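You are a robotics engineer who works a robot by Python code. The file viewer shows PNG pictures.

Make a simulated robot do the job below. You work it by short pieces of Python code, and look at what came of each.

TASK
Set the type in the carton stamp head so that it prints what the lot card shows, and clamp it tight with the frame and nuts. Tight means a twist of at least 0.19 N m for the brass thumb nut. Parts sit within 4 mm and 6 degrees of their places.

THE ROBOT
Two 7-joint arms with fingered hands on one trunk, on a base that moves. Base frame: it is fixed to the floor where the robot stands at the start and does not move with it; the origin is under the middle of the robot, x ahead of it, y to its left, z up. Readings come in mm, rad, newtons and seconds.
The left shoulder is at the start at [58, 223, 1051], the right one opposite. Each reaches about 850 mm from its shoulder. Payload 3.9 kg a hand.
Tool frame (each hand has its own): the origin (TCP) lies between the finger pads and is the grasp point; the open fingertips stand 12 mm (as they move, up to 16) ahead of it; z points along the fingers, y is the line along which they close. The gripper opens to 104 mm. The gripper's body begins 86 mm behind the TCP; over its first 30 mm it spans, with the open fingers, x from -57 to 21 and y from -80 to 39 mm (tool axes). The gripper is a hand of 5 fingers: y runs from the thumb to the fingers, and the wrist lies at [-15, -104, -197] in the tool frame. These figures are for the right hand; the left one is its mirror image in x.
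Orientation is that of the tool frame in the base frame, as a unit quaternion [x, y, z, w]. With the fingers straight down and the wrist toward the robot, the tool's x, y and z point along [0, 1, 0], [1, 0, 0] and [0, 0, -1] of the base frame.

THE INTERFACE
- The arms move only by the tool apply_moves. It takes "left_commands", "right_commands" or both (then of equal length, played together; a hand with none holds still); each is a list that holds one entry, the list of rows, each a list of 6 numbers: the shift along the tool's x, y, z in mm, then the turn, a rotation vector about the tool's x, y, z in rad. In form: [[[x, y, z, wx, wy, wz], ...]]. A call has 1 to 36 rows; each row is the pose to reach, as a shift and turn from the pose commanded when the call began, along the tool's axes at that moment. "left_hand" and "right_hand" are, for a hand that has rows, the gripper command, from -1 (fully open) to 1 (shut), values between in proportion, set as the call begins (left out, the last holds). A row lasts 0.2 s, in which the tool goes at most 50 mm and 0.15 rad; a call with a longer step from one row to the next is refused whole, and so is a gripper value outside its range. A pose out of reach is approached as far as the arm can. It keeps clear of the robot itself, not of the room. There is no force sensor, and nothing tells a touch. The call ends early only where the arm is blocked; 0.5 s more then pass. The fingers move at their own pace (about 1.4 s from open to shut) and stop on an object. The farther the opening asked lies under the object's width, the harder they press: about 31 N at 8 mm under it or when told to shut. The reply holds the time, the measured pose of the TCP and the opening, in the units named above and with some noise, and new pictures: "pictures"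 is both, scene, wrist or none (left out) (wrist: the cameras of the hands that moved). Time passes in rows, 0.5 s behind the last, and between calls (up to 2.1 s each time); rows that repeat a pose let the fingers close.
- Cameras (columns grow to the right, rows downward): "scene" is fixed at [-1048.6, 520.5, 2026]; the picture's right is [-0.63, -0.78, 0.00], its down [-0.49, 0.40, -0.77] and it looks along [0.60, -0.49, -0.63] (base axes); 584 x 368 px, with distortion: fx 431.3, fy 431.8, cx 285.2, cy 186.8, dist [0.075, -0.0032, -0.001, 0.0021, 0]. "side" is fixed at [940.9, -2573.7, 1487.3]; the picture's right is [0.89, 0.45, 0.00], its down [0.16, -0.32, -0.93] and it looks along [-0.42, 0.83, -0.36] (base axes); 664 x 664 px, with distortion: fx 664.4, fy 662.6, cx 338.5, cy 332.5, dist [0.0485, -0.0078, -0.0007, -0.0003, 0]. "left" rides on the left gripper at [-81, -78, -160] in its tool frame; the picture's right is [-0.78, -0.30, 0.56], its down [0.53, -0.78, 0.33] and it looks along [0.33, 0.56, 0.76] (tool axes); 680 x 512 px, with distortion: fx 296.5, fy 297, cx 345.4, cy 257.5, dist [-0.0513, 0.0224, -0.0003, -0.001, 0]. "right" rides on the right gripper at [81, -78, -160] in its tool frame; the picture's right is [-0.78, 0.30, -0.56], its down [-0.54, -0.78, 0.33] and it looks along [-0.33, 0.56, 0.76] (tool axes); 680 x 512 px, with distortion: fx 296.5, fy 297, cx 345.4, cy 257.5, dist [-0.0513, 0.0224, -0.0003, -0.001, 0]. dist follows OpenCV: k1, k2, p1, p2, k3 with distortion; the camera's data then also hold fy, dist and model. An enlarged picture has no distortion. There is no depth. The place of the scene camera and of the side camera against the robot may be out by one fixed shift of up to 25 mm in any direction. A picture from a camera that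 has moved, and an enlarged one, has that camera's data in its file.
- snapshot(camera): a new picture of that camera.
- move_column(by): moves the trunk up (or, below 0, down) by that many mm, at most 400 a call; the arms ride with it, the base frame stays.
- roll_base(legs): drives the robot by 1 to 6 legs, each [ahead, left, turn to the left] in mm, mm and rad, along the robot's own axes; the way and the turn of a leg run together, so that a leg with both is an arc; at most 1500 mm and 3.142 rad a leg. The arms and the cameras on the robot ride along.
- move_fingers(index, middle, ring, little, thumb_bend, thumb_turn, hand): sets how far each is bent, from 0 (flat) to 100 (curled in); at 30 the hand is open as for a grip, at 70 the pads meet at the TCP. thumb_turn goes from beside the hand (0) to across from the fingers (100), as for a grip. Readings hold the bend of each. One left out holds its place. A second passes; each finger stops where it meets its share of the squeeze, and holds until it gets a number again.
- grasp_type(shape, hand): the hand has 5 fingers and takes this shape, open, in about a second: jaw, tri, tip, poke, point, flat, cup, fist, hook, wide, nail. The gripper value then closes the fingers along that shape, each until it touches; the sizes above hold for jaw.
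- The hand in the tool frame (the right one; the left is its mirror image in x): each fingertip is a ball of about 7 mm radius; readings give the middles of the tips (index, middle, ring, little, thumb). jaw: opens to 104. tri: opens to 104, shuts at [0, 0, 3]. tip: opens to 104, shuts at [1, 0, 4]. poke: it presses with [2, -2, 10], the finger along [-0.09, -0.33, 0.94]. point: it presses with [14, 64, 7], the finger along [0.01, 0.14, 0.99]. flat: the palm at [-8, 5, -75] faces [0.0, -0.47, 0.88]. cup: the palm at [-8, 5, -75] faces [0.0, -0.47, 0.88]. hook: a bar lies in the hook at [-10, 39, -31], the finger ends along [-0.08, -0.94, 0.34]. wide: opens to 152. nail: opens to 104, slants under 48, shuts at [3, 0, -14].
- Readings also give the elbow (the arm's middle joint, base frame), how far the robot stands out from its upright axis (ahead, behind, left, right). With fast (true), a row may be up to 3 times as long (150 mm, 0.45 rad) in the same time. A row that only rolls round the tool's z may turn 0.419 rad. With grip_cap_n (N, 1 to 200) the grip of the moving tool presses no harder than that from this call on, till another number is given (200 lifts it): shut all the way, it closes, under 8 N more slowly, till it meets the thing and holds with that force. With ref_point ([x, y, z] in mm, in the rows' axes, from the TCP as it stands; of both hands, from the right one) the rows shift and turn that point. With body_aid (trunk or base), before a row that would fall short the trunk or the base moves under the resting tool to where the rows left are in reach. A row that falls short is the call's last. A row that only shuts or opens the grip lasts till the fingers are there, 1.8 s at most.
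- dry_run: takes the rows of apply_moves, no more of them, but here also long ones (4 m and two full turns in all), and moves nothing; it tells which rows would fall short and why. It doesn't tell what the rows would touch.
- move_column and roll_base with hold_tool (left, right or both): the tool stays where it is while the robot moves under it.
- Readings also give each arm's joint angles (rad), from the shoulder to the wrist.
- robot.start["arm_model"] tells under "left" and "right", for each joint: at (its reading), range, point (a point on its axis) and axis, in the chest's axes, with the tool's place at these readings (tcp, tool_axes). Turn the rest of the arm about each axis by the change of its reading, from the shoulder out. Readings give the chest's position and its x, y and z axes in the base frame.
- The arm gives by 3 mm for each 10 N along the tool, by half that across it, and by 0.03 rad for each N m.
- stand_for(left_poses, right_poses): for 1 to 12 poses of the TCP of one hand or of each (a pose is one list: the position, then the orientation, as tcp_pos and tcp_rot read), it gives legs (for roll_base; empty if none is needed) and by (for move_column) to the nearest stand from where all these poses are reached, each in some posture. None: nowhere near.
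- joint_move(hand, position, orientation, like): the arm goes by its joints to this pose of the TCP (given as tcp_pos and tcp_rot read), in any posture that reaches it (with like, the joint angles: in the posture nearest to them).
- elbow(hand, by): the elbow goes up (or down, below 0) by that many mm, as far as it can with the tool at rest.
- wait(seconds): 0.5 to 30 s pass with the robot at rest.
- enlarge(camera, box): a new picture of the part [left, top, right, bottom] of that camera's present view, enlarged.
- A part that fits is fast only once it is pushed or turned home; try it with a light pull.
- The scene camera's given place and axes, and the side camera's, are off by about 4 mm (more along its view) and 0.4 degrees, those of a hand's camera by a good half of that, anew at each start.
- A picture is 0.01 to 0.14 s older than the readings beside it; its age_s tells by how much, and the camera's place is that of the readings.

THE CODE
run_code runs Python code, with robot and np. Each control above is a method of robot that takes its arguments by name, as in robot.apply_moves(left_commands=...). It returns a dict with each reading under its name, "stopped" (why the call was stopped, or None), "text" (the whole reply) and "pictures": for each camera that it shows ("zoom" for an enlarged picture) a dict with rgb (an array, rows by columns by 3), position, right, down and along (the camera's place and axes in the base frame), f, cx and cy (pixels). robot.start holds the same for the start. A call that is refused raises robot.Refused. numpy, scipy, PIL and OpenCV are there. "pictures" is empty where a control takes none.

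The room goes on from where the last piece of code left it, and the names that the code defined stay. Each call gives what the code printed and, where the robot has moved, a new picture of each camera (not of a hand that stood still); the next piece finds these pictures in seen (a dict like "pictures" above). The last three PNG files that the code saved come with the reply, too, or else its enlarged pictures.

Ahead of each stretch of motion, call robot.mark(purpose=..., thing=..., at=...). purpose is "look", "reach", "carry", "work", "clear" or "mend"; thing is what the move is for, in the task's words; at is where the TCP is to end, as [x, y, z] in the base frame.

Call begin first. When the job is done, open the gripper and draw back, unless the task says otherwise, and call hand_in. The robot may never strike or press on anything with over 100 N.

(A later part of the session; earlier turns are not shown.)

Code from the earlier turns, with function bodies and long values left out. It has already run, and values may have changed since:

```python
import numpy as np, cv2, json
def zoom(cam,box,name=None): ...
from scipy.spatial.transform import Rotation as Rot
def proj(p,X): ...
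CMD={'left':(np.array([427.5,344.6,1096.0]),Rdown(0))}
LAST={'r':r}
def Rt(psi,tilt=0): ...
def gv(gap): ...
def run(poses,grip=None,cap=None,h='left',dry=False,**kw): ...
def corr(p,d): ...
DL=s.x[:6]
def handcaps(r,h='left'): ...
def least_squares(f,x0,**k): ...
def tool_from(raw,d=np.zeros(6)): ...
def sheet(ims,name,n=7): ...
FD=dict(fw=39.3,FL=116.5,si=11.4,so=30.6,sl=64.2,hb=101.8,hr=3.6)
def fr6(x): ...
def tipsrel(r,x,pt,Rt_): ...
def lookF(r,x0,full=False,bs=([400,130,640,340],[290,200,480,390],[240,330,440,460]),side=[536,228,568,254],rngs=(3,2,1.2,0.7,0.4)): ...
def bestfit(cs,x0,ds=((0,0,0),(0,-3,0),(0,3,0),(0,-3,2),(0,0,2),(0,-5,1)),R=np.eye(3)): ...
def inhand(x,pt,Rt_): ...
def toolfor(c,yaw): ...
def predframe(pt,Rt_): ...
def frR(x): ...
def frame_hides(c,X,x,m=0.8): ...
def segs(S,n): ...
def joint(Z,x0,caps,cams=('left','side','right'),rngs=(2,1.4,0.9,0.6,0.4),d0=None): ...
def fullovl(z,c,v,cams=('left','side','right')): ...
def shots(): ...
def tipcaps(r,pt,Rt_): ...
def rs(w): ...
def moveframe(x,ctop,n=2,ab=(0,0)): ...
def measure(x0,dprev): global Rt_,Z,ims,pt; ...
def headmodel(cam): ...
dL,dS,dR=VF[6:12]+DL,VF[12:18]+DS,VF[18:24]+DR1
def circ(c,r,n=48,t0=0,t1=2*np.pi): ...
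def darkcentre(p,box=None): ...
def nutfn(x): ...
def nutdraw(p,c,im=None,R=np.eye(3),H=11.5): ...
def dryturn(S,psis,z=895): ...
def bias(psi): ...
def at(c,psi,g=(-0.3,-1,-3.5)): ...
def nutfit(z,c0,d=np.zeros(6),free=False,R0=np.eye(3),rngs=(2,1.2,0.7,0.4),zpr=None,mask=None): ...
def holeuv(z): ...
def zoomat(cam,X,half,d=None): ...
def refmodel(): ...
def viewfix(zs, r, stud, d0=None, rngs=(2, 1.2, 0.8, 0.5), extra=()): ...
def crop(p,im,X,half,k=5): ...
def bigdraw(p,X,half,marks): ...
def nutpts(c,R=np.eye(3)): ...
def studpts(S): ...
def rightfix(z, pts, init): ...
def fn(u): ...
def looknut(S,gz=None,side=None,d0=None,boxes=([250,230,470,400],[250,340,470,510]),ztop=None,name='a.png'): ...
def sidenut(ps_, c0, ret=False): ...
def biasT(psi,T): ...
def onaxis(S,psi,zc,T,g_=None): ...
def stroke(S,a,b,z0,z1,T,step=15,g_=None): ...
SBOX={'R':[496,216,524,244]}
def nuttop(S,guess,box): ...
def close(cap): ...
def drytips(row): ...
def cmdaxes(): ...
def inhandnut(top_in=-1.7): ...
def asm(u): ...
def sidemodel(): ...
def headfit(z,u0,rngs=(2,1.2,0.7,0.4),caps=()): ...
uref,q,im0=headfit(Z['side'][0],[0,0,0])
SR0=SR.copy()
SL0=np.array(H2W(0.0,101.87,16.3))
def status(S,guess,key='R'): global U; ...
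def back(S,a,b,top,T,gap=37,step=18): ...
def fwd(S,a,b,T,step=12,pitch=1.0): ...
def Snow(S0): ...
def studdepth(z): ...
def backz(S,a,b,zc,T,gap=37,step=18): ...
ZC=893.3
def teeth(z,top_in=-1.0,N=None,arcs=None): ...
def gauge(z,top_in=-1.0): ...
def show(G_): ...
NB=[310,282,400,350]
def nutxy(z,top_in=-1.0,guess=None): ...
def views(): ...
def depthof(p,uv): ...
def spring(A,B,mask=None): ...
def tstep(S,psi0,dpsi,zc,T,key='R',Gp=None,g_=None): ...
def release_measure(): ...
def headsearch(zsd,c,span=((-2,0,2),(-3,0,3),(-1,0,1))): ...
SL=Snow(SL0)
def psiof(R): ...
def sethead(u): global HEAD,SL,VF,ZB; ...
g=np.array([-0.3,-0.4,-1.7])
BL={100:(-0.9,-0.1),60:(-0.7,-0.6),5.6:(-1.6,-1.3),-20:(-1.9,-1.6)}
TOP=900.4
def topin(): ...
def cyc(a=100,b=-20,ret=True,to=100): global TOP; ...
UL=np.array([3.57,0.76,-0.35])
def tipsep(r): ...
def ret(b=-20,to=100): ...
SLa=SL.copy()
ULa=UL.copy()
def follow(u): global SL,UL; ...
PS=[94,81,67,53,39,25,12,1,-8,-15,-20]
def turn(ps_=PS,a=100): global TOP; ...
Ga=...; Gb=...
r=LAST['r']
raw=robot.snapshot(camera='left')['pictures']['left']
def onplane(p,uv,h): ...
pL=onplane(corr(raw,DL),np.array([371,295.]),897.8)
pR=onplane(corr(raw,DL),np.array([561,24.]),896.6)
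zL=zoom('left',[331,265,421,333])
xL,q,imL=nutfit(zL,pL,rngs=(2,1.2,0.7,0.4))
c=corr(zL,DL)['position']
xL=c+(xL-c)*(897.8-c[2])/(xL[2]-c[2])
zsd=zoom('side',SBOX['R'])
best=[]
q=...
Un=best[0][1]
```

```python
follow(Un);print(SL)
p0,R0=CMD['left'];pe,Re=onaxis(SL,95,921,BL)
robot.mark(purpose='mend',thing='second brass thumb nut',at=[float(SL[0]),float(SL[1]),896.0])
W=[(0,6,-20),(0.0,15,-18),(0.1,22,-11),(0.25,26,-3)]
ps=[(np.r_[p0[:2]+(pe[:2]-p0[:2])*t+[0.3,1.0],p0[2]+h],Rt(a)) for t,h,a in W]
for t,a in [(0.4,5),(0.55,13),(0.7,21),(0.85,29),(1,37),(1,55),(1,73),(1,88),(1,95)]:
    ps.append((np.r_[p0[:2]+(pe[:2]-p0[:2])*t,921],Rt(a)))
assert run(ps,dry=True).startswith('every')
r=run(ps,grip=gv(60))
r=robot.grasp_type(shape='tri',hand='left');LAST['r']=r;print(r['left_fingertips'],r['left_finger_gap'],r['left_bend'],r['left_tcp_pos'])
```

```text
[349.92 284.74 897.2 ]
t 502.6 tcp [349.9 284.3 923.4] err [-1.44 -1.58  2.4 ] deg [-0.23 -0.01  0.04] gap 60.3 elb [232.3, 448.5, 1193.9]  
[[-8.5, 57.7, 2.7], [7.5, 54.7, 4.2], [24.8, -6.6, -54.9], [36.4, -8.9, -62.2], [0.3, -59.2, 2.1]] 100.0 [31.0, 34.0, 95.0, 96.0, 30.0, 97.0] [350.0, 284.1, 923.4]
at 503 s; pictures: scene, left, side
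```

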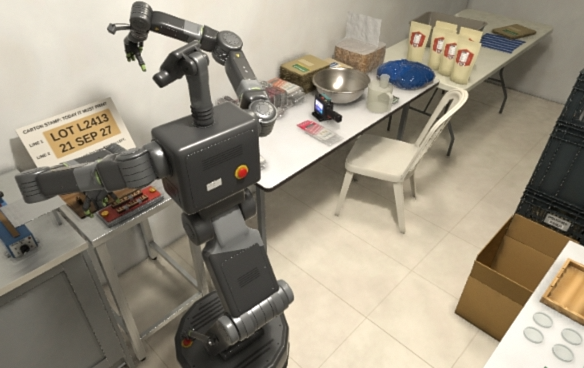

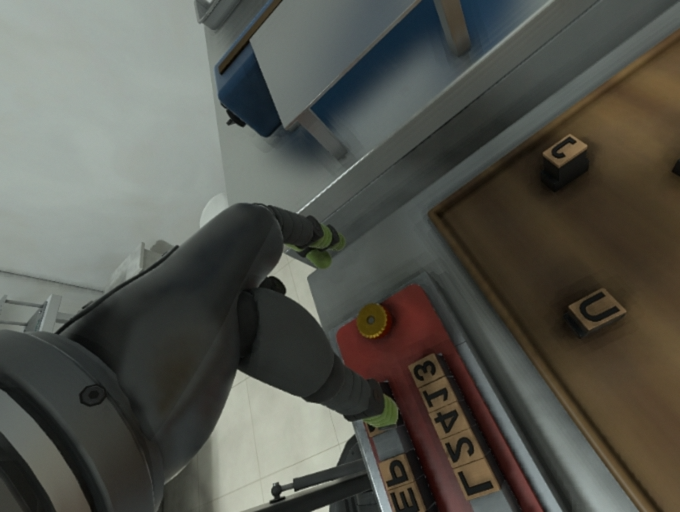

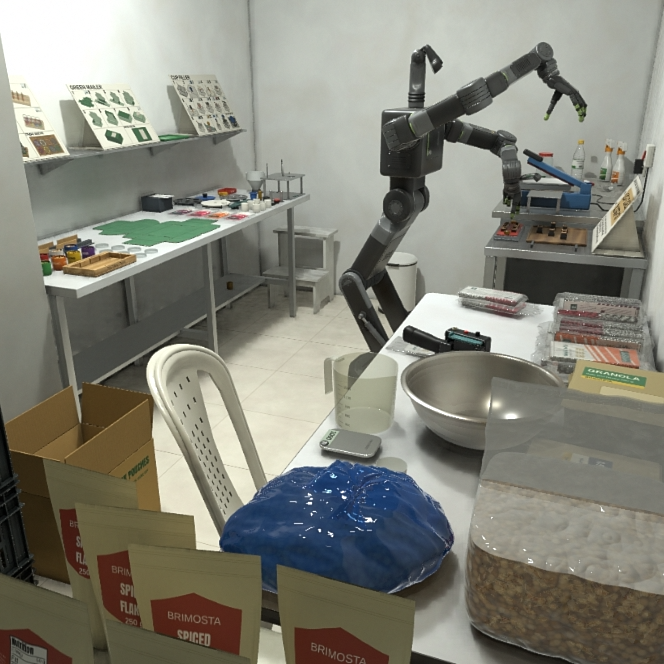

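```python
p0,R0=CMD['left']
ps=[onaxis(SL,95,zc,BL) for zc in (920,918,915,911,906)]
r=run(ps,grip=gv(37));print(r['left_fingertips'],r['left_bend'])
TOP=897.8
z=zoom('left',[305,275,415,358]);pt,Rt_=tool_from(z);x,q,im=nutfit(z,np.r_[SL[:2],TOP],rngs=(3,2,1,0.5));c=corr(z,DL)['position'];h=pt[2]-topin();x=c+(x-c)*(h-c[2])/(x[2]-c[2]);print(q,(x-pt)@Rt_)
zsd=zoom('side',SBOX['R']);sheet([cv2.resize(im,(880,664))[:,108:772],zsd['rgb']],'a.png',n=2)
```

```text
t 505.0 tcp [351.1 283.5 908.6] err [-0.24 -2.38  2.6 ] deg [-0.23 -0.01 -0.07] gap 36.8 elb [231.0, 450.9, 1187.2]  
[[-9.0, 25.1, 3.8], [9.3, 25.4, 3.5], [24.8, -6.6, -54.9], [36.4, -8.9, -62.2], [-0.3, -26.4, 3.0]] [56.0, 56.0, 95.0, 96.0, 55.0, 100.0]
{'n': 102, 'med': 0.02, 'inl': 0.99} [ 0.21 -0.64 10.5 ]
at 505 s; pictures: scene, left, side, a.png
```

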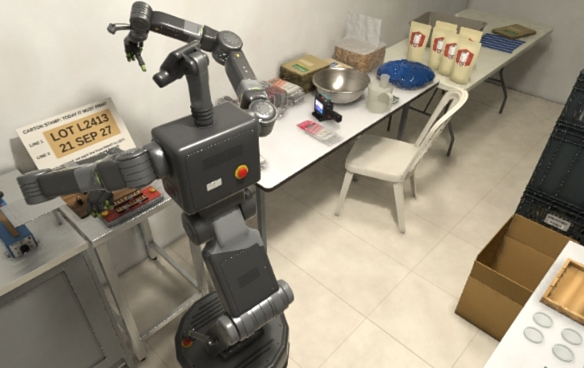

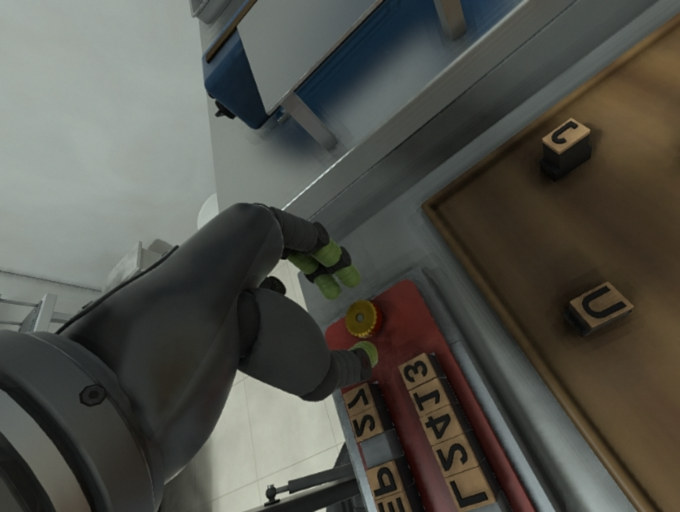

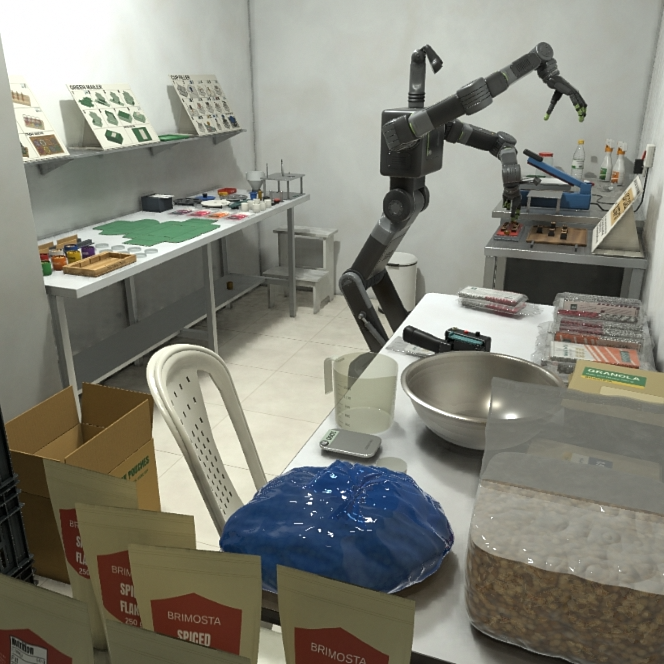

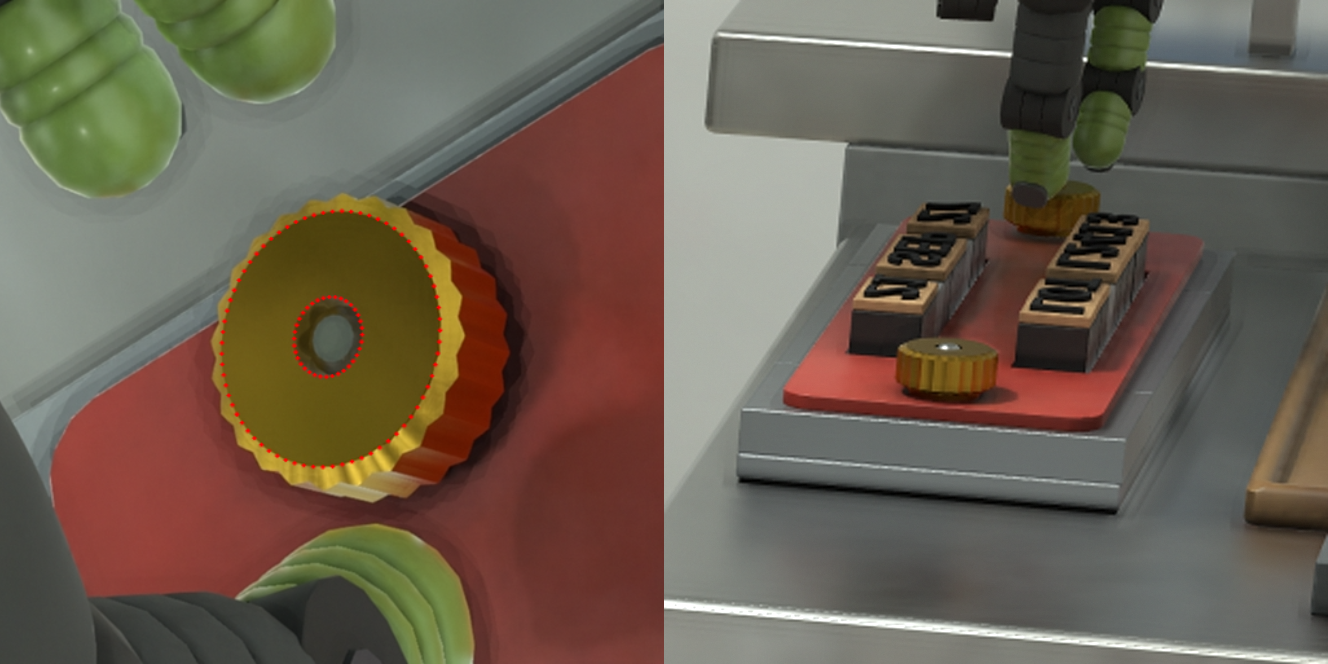

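```python
g=np.array([-0.1,0.3,-1.7]);ZC=894.3
off=(Rt(95)@np.array([0.4,-0.25,0]))[:2];SLa[:2]+=off*0.7;follow(UL)
r=run([onaxis(SL,95,zc,BL) for zc in (900,896,ZC)])
Gb=gauge(zoom('left',NB),topin());print(show(Gb))
r=close(20);print(r['left_fingertips'])
Gc=gauge(zoom('left',NB),topin());print(show(Gc))
zsd=zoom('side',SBOX['R']);u,q,imh=headfit(zsd,UL+uref,caps=handcaps(r),rngs=(1.5,1,0.6,0.4));print(u-uref)
sheet([Gb['im'],Gc['im']],'a.png',n=2)
```

```text
t 505.9 tcp [350.3 283.5 897.8] err [-1.04 -1.51  3.5 ] deg [-0.34 -0.01 -0.19] gap 36.8 elb [228.5, 447.8, 1180.0]  
{'ph': 8.01, 'amp': 19.0, 'tip': -0.78, 'ih': array([-0.43,  0.68, -1.2 ]), 'fit': {'n': 104, 'med': 0.042, 'inl': 1.0}}
t 507.2 tcp [350.5 282.2 896.5] err [-0.84 -2.81  2.2 ] deg [-0.23 -0.01 -0.19] gap 17.9 elb [233.0, 445.4, 1180.5]  
[[-8.9, 16.0, 3.4], [8.9, 15.4, 2.9], [25.0, -6.8, -57.5], [35.2, -8.6, -64.0], [-0.6, -16.6, 3.3]]
{'ph': 7.76, 'amp': 10.3, 'tip': -0.8, 'ih': array([ 0.45,  0.86, -1.21]), 'fit': {'n': 102, 'med': 0.07, 'inl': 1.0}}
[  0.72 -17.45   0.11]
at 507 s; pictures: scene, left, side, a.png
```

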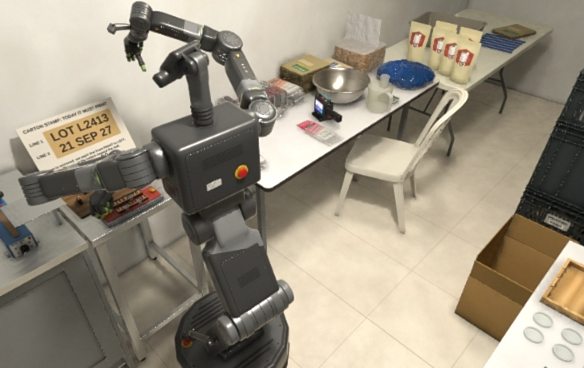

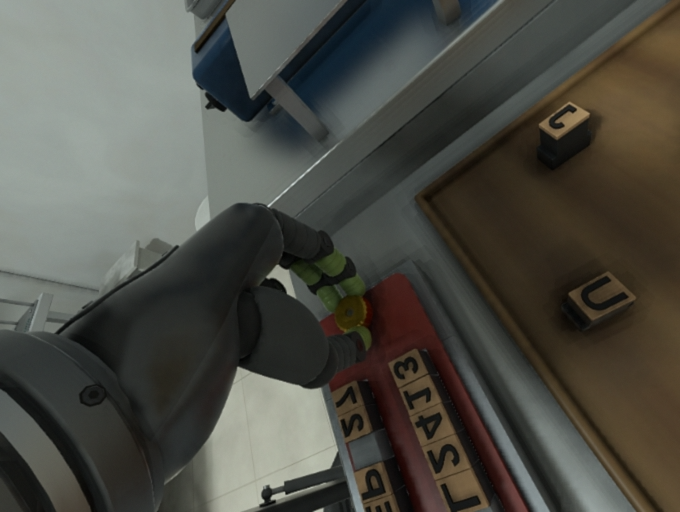

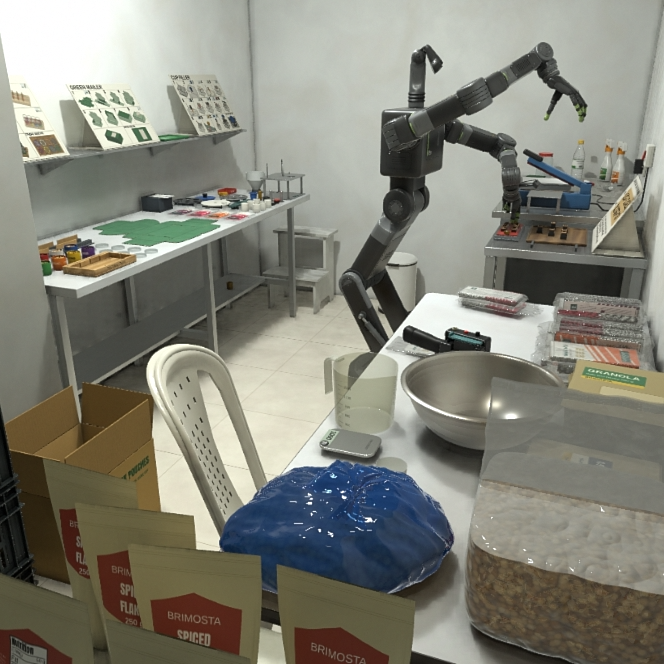

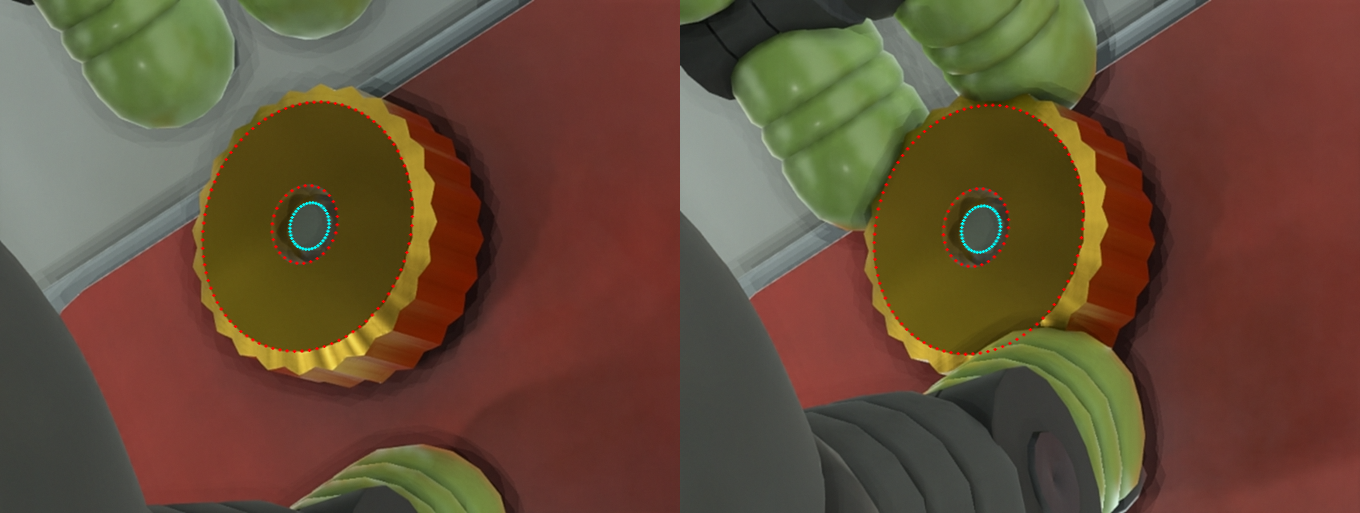

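```python
p0,R0=CMD['left']
robot.mark(purpose='mend',thing='stamp head',at=[349.5,302.6,896.7])
r=run([(p0+np.array([-0.6,20.5,0])*t,R0) for t in (0.1,0.27,0.46,0.65,0.82,0.94,1)]);print(r['left_fingertips'])
Gc=gauge(zoom('left',NB),topin());print(show(Gc))
zsd=zoom('side',SBOX['R']);best=[]
for dy in (-4,-1,2):
    u,q,imh=headfit(zsd,np.array([0.7,dy,0.3])+uref,caps=handcaps(r),rngs=(2,1.2,0.7,0.4));print((u-uref).round(2),q);best.append((q['n']*q['inl'],u-uref,imh))
best.sort(key=lambda b:-b[0]);Un=best[0][1]
sheet([cv2.resize(Gc['im'],(880,664))[:,108:772],best[0][2]],'a.png',n=2)
```

```text
t 509.1 tcp [350.  299.3 896.2] err [-0.74 -6.21  1.9 ] deg [-0.45 -0.13 -0.41] gap 15.3 elb [218.4, 458.1, 1187.7]  
[[-8.8, 13.7, 3.5], [8.7, 13.6, 3.6], [26.4, -4.7, -65.9], [36.9, -5.7, -70.3], [-0.3, -17.0, 2.6]]
{'ph': 7.13, 'amp': 11.0, 'tip': -0.9, 'ih': array([ 0.32, -0.69, -1.2 ]), 'fit': {'n': 98, 'med': 0.066, 'inl': 0.93}}
[ 0.09 -1.88  0.23] {'n': 466, 'med': 0.115, 'inl': 0.59}
[ 0.12 -1.88  0.25] {'n': 512, 'med': 0.125, 'inl': 0.56}
[ 0.14 -1.88  0.26] {'n': 515, 'med': 0.127, 'inl': 0.55}
at 509 s; pictures: scene, left, side, a.png
```

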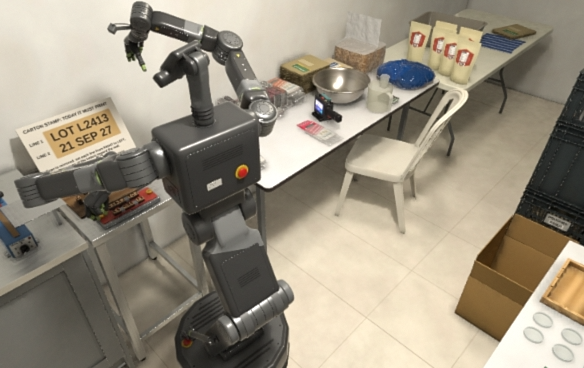

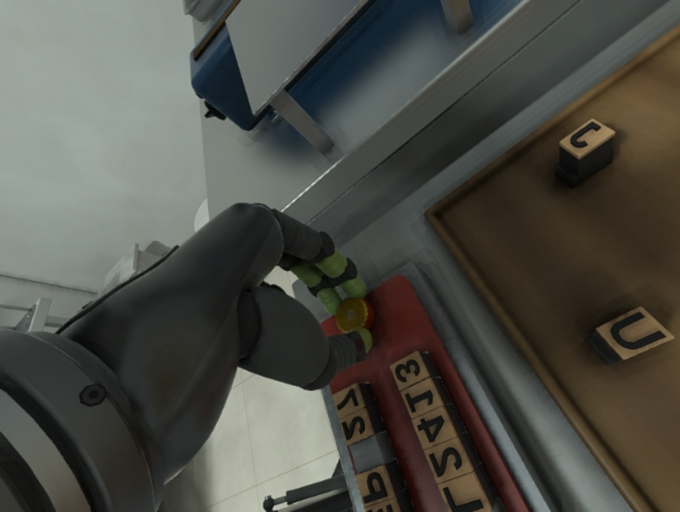

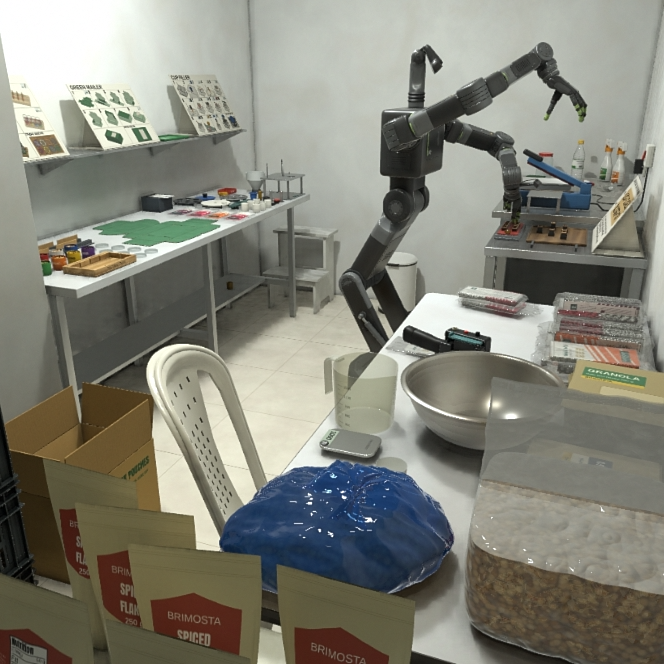

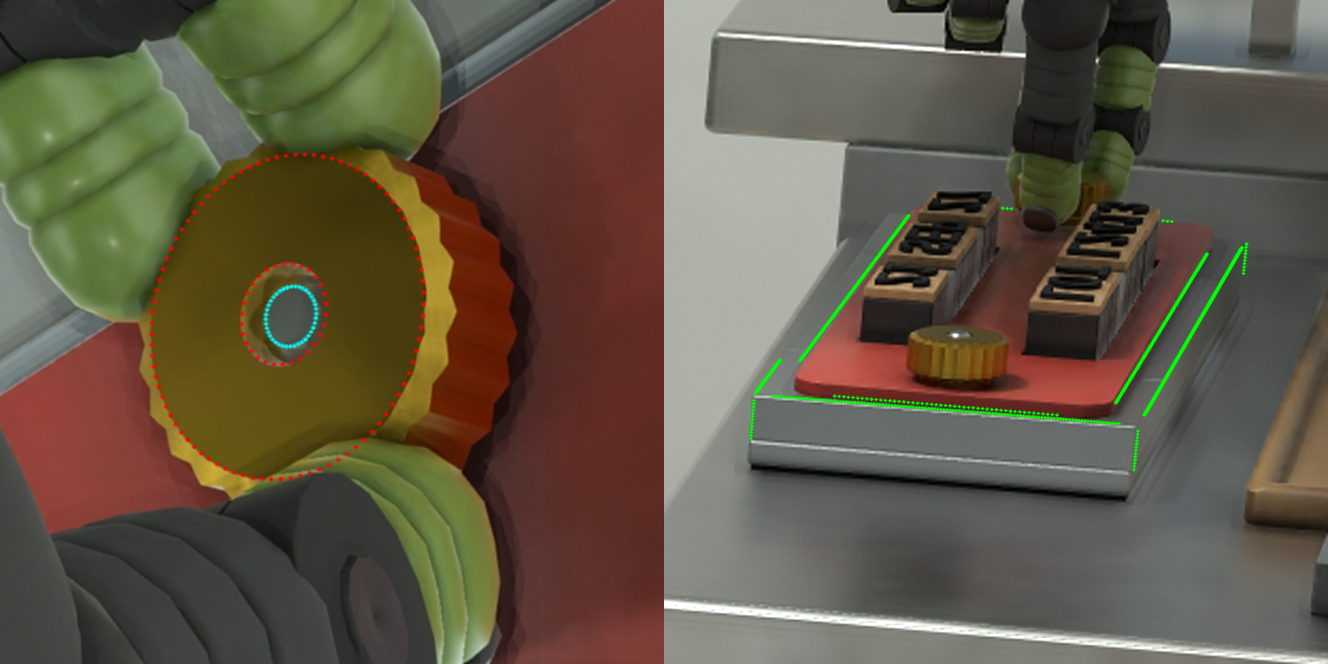

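```python
follow(Un);print(SL)
robot.mark(purpose='work',thing='second brass thumb nut',at=[float(SL[0]),float(SL[1]),896.7])
def tri_ok(r):
    t=np.array(r['left_fingertips']);return 28<(t[0,1]+t[1,1])/2-t[4,1]<38
def after(r):
    Ga=gauge(zoom('left',NB),topin());zsd=zoom('side',SBOX['R']);u,q,imh=headfit(zsd,UL+uref,caps=handcaps(r),rngs=(1.5,1,0.6,0.4));Ga['u']=u-uref;Ga['side']=zsd;Ga['imh']=imh
    t=r['left_fingertips'];print('  END ph',Ga['ph'],'tip',Ga['tip'],'ih',Ga['ih'],'head',(u-uref).round(2),'tips',t[0],t[1],t[4],'TOP',round(TOP,2))
    Ga['ok']=np.abs((u-uref-UL)*[1,0.6,1.8]).max()<1.2 and tri_ok(r)
    if Ga['ok']: follow(u-uref)
    return Ga
ps=[onaxis(SL,b,ZC,BL) for b in [95,90,79,66,52,38,25,12,1,-8,-15,-20]];assert run(ps,dry=True).startswith('every')
r=run(ps,cap=8);TOP=897.9-115/360
Ga=after(r);sheet([cv2.resize(Ga['im'],(880,664))[:,108:772],Ga['imh']],'a.png',n=2)
```

```text
[348.97 300.16 897.2 ]
t 512.1 tcp [349.7 299.7 896.1] err [-0.33 -2.45  1.8 ] deg [ 0.1  -0.35 -0.04] gap 15.5 elb [85.5, 541.6, 1258.6]  
  END ph 0.63 tip -0.54 ih [ 1.34  0.76 -0.97] head [ 0.08 -1.52  0.31] tips [-8.7, 15.9, 4.2] [8.9, 15.1, 4.1] [0.0, -16.3, 2.7] TOP 897.58
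at 512 s; pictures: scene, left, side, a.png
```

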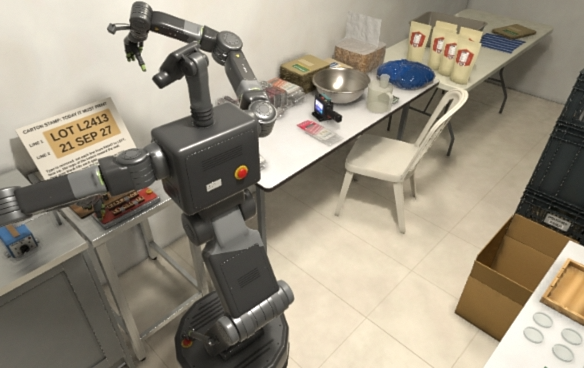

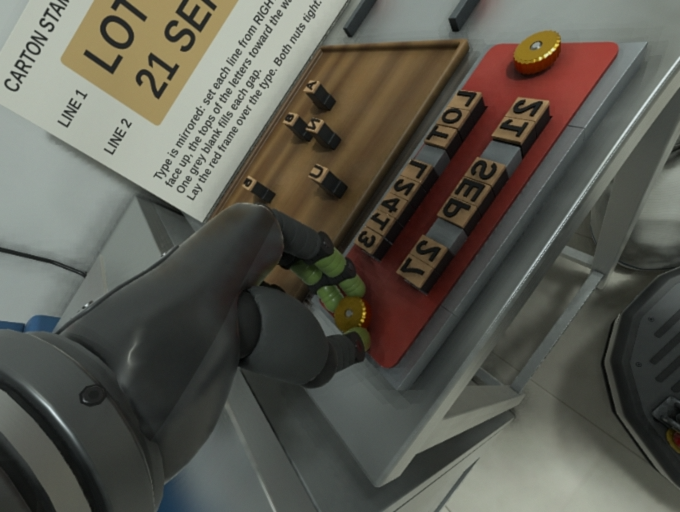

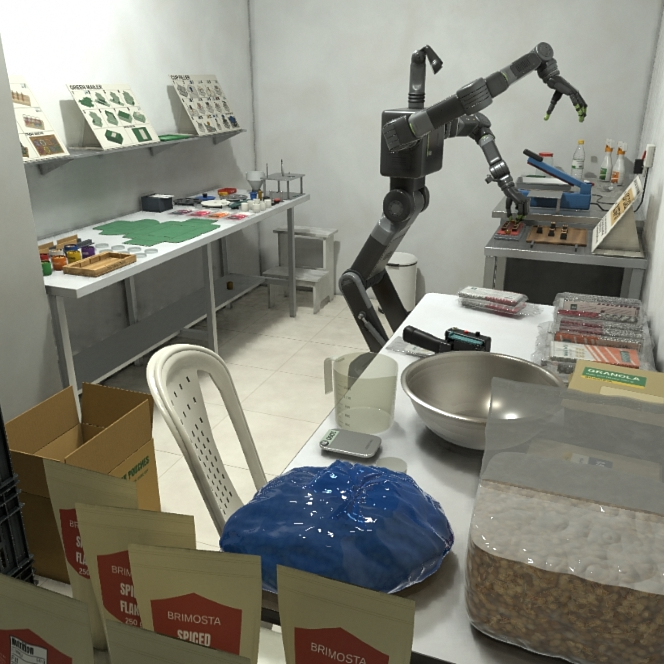

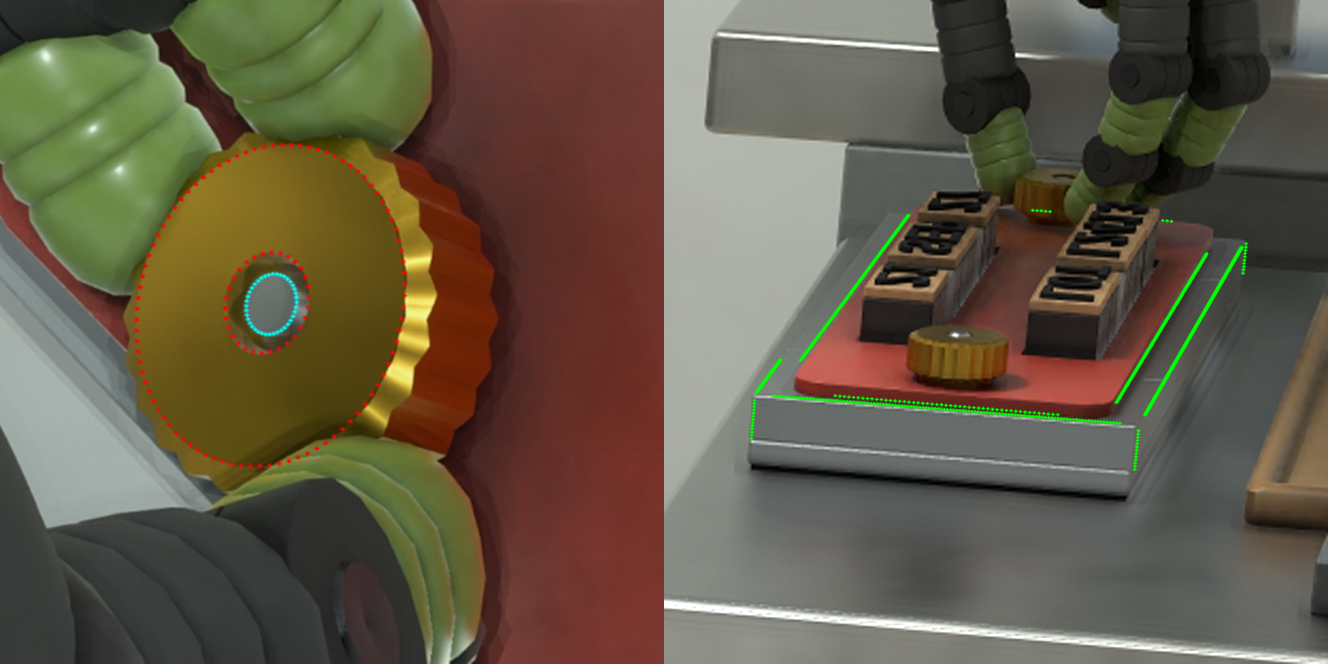

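```python
BL[-20]=(-1.5,-2.2);BL[5.6]=(-1.4,-1.6)
def turn(ps_=PS,a=100,cap=8):
    global TOP
    run([onaxis(SL,a,ZC,BL)],grip=1,cap=cap)
    ps=[onaxis(SL,b,ZC,BL) for b in ps_];assert run(ps,dry=True).startswith('every');r=run(ps)
    TOP=max(896.6,TOP-(a-ps_[-1])/360);return after(r)
for i in range(3):
    Gb=ret()
    if np.abs(Gb['ih'][:2]-g[:2]).max()>1.5: break
    Ga=turn()
    if not Ga['ok'] or Ga['tip']>0.25: break
sheet([Gb['im'],Ga['im'],cv2.resize(Ga['imh'],(680,680))[100:613]],'a.png',n=2)
```

```text
t 515.6 tcp [349.6 298.5 895.9] err [-1.08 -2.49  1.6 ] deg [-0.08 -0.35  0.1 ] gap 37.2 elb [219.1, 451.5, 1174.6]  
  BACK ph 14.66 tip -0.41 ih [-0.25  0.1  -0.99]
t 517.6 tcp [350.  298.4 896. ] err [-0.68 -2.59  1.7 ] deg [-0.09 -0.24 -0.02] gap 18.3 elb [219.4, 455.5, 1177.6]  
t 520.4 tcp [350.2 302.9 897.6] err [0.12 0.   3.3 ] deg [ 0.04 -0.25  0.05] gap 17.7 elb [80.7, 542.8, 1252.9]  
  END ph 3.12 tip -0.29 ih [-2.86  0.85 -0.64] head [-0.51 -2.86  0.5 ] tips [-8.8, 18.2, 4.5] [8.8, 12.7, 2.0] [-2.0, -14.6, 1.7] TOP 897.25
t 523.7 tcp [347.4 298.7 898.2] err [-2.34 -0.91  3.9 ] deg [-0.22 -0.13 -0.02] gap 38.7 elb [219.6, 455.3, 1179.1]  
  BACK ph 1.39 tip -0.16 ih [-0.31 -0.7  -0.65]
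t 525.5 tcp [347.3 299.1 898. ] err [-2.44 -0.51  3.7 ] deg [-0.23 -0.02 -0.13] gap 18.2 elb [219.6, 455.3, 1179.1]  
t 528.1 tcp [348.7 300.  896.6] err [-0.44 -1.52  2.3 ] deg [ 0.08 -0.51 -0.36] gap 17.5 elb [81.6, 541.6, 1253.3]  
  END ph 6.91 tip 0.14 ih [-0.05 -0.46 -0.32] head [-1.11 -2.99  0.72] tips [-9.4, 16.3, 4.1] [9.5, 13.0, 3.6] [-0.2, -18.2, 2.8] TOP 896.91
t 531.3 tcp [346.6 297.1 897.9] err [-2.17 -2.35  3.6 ] deg [ 0.01 -0.11 -0.02] gap 38.0 elb [220.7, 455.9, 1176.9]  
  BACK ph 5.53 tip 0.18 ih [ 0.19 -1.   -0.32]
t 533.0 tcp [346.8 297.2 897.5] err [-1.97 -2.25  3.2 ] deg [ 0.01 -0.11 -0.13] gap 19.3 elb [220.7, 455.9, 1176.9]  
t 535.7 tcp [348.9 299.6 899.2] err [ 0.73 -1.76  4.9 ] deg [ 0.08 -0.51 -0.2 ] gap 16.3 elb [81.3, 543.1, 1258.7]  
  END ph 5.77 tip 0.14 ih [-5.42 -0.29 -0.01] head [-1.78 -7.81  0.79] tips [-8.4, 16.5, 4.6] [9.3, 10.5, 2.6] [0.5, -15.9, 2.0] TOP 896.6
at 536 s; pictures: scene, side, a.png
```

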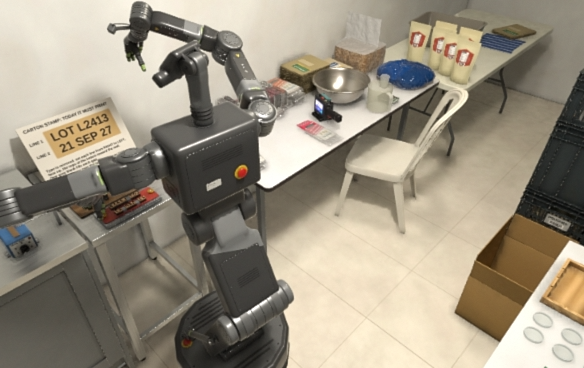

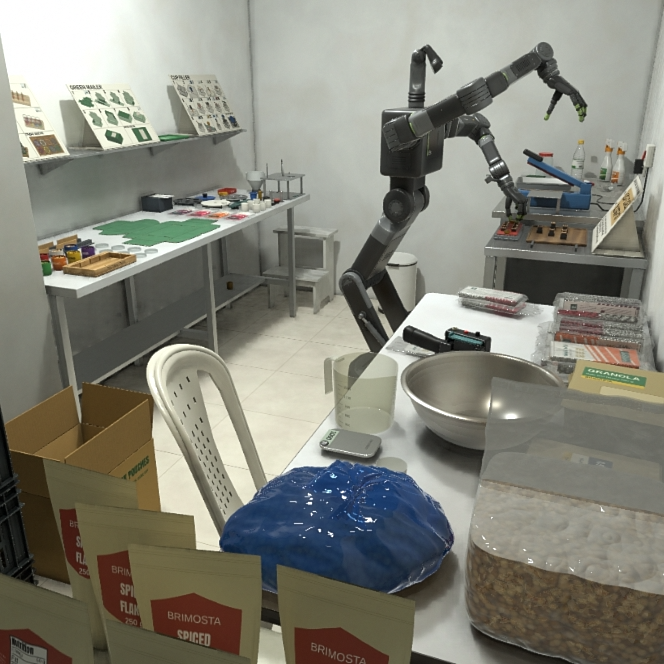

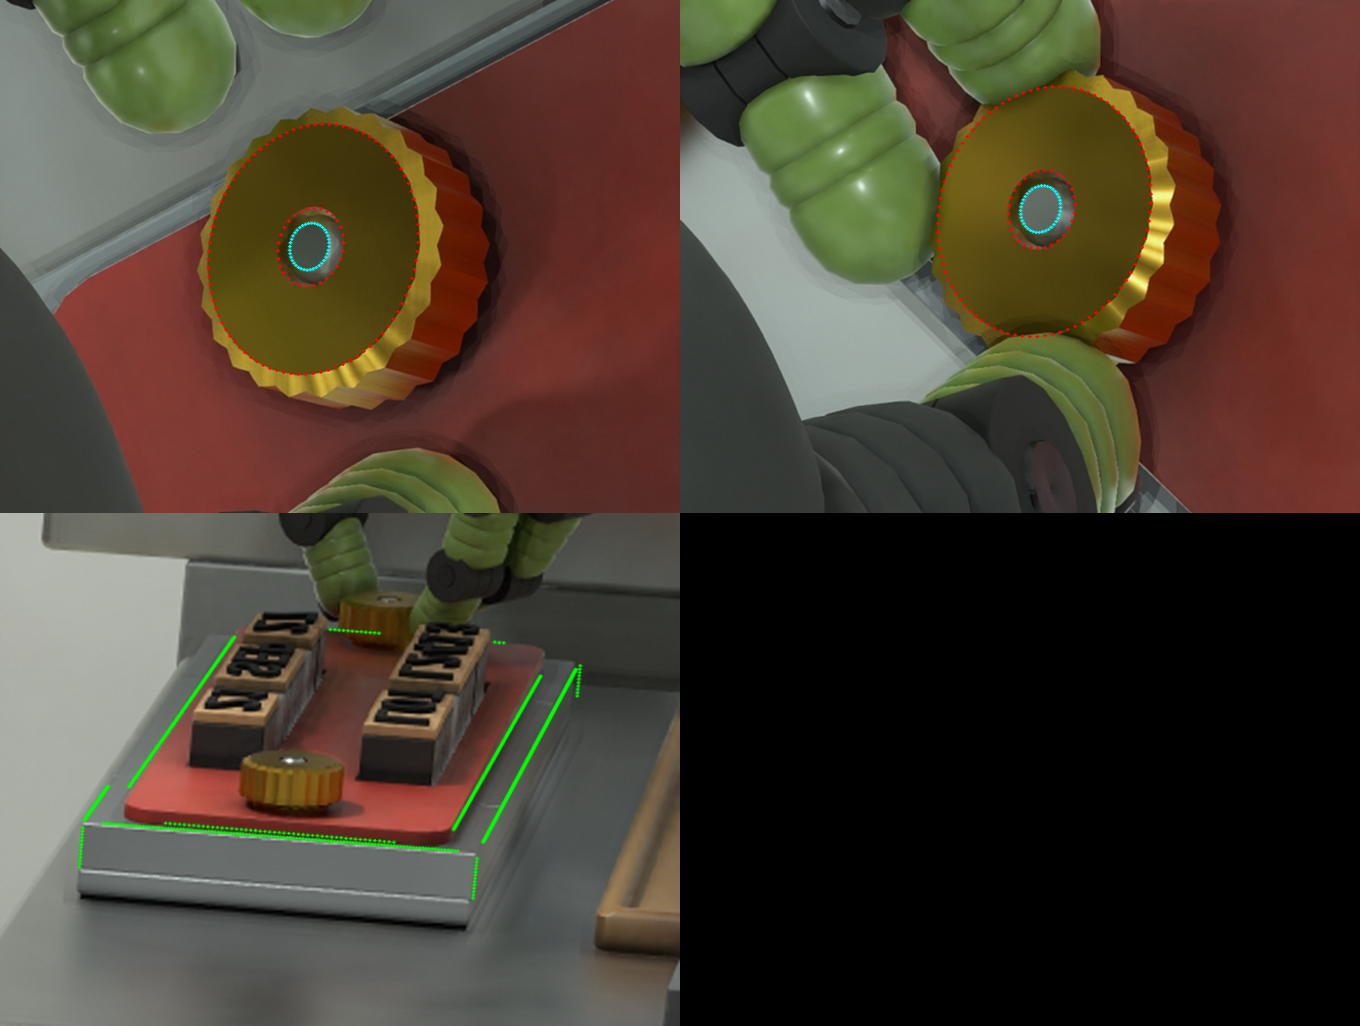

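```python
print({k:round(float(v),2) for k,v in FD.items()},np.linalg.norm(SL0-SR0)/2)
for ti in (0,1,2):
    for k in range(2):
        G_=gauge(zoom('left',[318,278,408,346]),ti);print(ti,show(G_))
hs=[]
for k in range(6): hs.append(tool_from(robot.snapshot(camera='left')['pictures']['left'])[0])
print(np.array(hs).round(1)[:,2])
follow(Ga['u']);print(SL)
SRn=asm(UL)[0](SR0)
zz=zoom('left',[345,296,377,320]);za=zoomat('side',SL-[0,0,5],5,d=dS);zb=zoomat('side',SRn-[0,0,5],5,d=dS)
print(sidenut(corr(Ga['side'],dS),np.r_[SL[:2],896.8]),sidenut(corr(Ga['side'],dS),np.r_[SRn[:2],896.8]))
sheet([cv2.resize(zz['rgb'],(880,664))[:,108:772],za['rgb'],zb['rgb']],'a.png',n=2)
```

```text
{'fw': 39.9, 'FL': 115.8, 'si': 11.32, 'so': 30.63, 'sl': 64.5, 'hb': 101.87, 'hr': 3.64} 101.87015031401495
0 {'ph': 5.74, 'amp': 3.8, 'tip': 0.1, 'ih': array([-5.42, -0.28, -0.01]), 'fit': {'n': 109, 'med': 0.042, 'inl': 0.97}}
0 {'ph': 5.67, 'amp': 3.8, 'tip': 0.11, 'ih': array([-5.42, -0.28, -0.01]), 'fit': {'n': 109, 'med': 0.045, 'inl': 0.97}}
1 {'ph': 5.76, 'amp': 3.7, 'tip': 0.1, 'ih': array([-4.95,  0.26,  0.99]), 'fit': {'n': 102, 'med': 0.085, 'inl': 0.94}}
1 {'ph': 5.67, 'amp': 4.0, 'tip': 0.15, 'ih': array([-4.98,  0.23,  0.99]), 'fit': {'n': 103, 'med': 0.084, 'inl': 0.95}}
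2 {'ph': 5.55, 'amp': 4.4, 'tip': 0.17, 'ih': array([-4.59,  0.73,  2.  ]), 'fit': {'n': 81, 'med': 0.081, 'inl': 0.81}}
2 {'ph': 5.59, 'amp': 4.2, 'tip': 0.08, 'ih': array([-4.59,  0.72,  2.  ]), 'fit': {'n': 84, 'med': 0.085, 'inl': 0.79}}
[898. 898. 898. 898. 898. 898.]
[346.11 294.12 897.2 ]
(897.76, -1.9) (895.21, -1.69)
at 536 s; pictures: a.png
```

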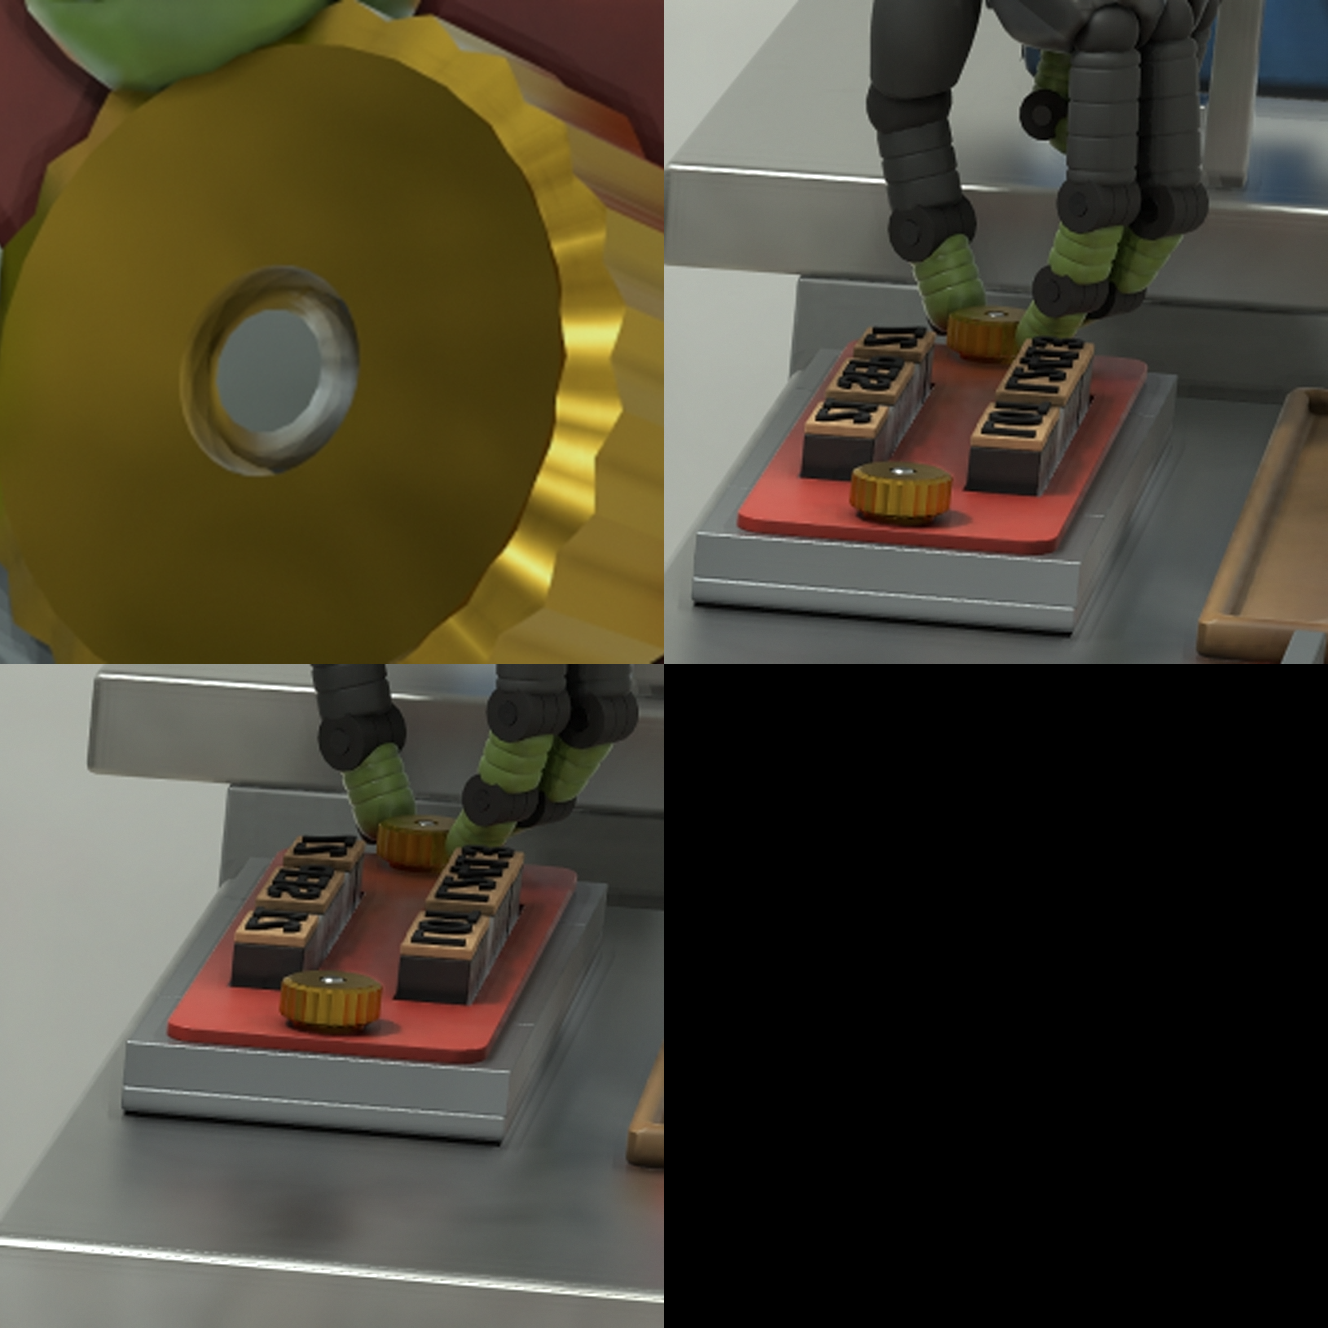

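```python
g=np.array([0.8,0.3,-0.3]);TOP=897.0;ZT=894.7
RX=Rot.from_rotvec([np.radians(-2),0,0]).as_matrix()
def ax2(psi,zc=ZT,S=None):
    R=Rt(psi)@RX;S=SL if S is None else S;return np.r_[S[:2]-(R@g)[:2]-biasT(psi,BL),zc],R
p0,R0=CMD['left'];pa,Ra=ax2(-20,895.6)
ps=[(p0+[0,0,0.6],R0),(p0*0.5+pa*0.5+[0,0,0.5],R0),(pa,R0@Rot.from_rotvec([np.radians(-1),0,0]).as_matrix()),ax2(-14,895.6),ax2(-2,895.6),ax2(11,895.4),ax2(20,895),ax2(22)]
assert run(ps,dry=True).startswith('every')
r=run(ps,grip=gv(37))
for k in range(2):
    Gb=gauge(zoom('left',NB),topin());print(show(Gb))
Ga=after(r);print(SL)
zz=zoom('left',[339,302,371,326])
sheet([Gb['im'],zz['rgb']],'a.png',n=2)
```

```text
t 538.9 tcp [345.3 293.4 898.1] err [-2.03 -1.17  3.4 ] deg [-0.35 -0.21  0.01] gap 36.4 elb [138.3, 520.4, 1224.4]  
{'ph': 6.26, 'amp': 18.9, 'tip': 0.23, 'ih': array([ 1.3 ,  0.24, -0.01]), 'fit': {'n': 102, 'med': 0.043, 'inl': 0.99}}
{'ph': 6.28, 'amp': 18.8, 'tip': 0.23, 'ih': array([ 1.3 ,  0.24, -0.01]), 'fit': {'n': 100, 'med': 0.042, 'inl': 1.0}}
  END ph 6.27 tip 0.24 ih [ 1.3   0.24 -0.01] head [-2.12 -7.9   1.02] tips [-8.9, 25.2, 3.8] [8.8, 24.5, 4.2] [0.1, -25.6, 2.7] TOP 897.0
[346.11 294.12 897.2 ]
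at 539 s; pictures: scene, left, side, a.png
```

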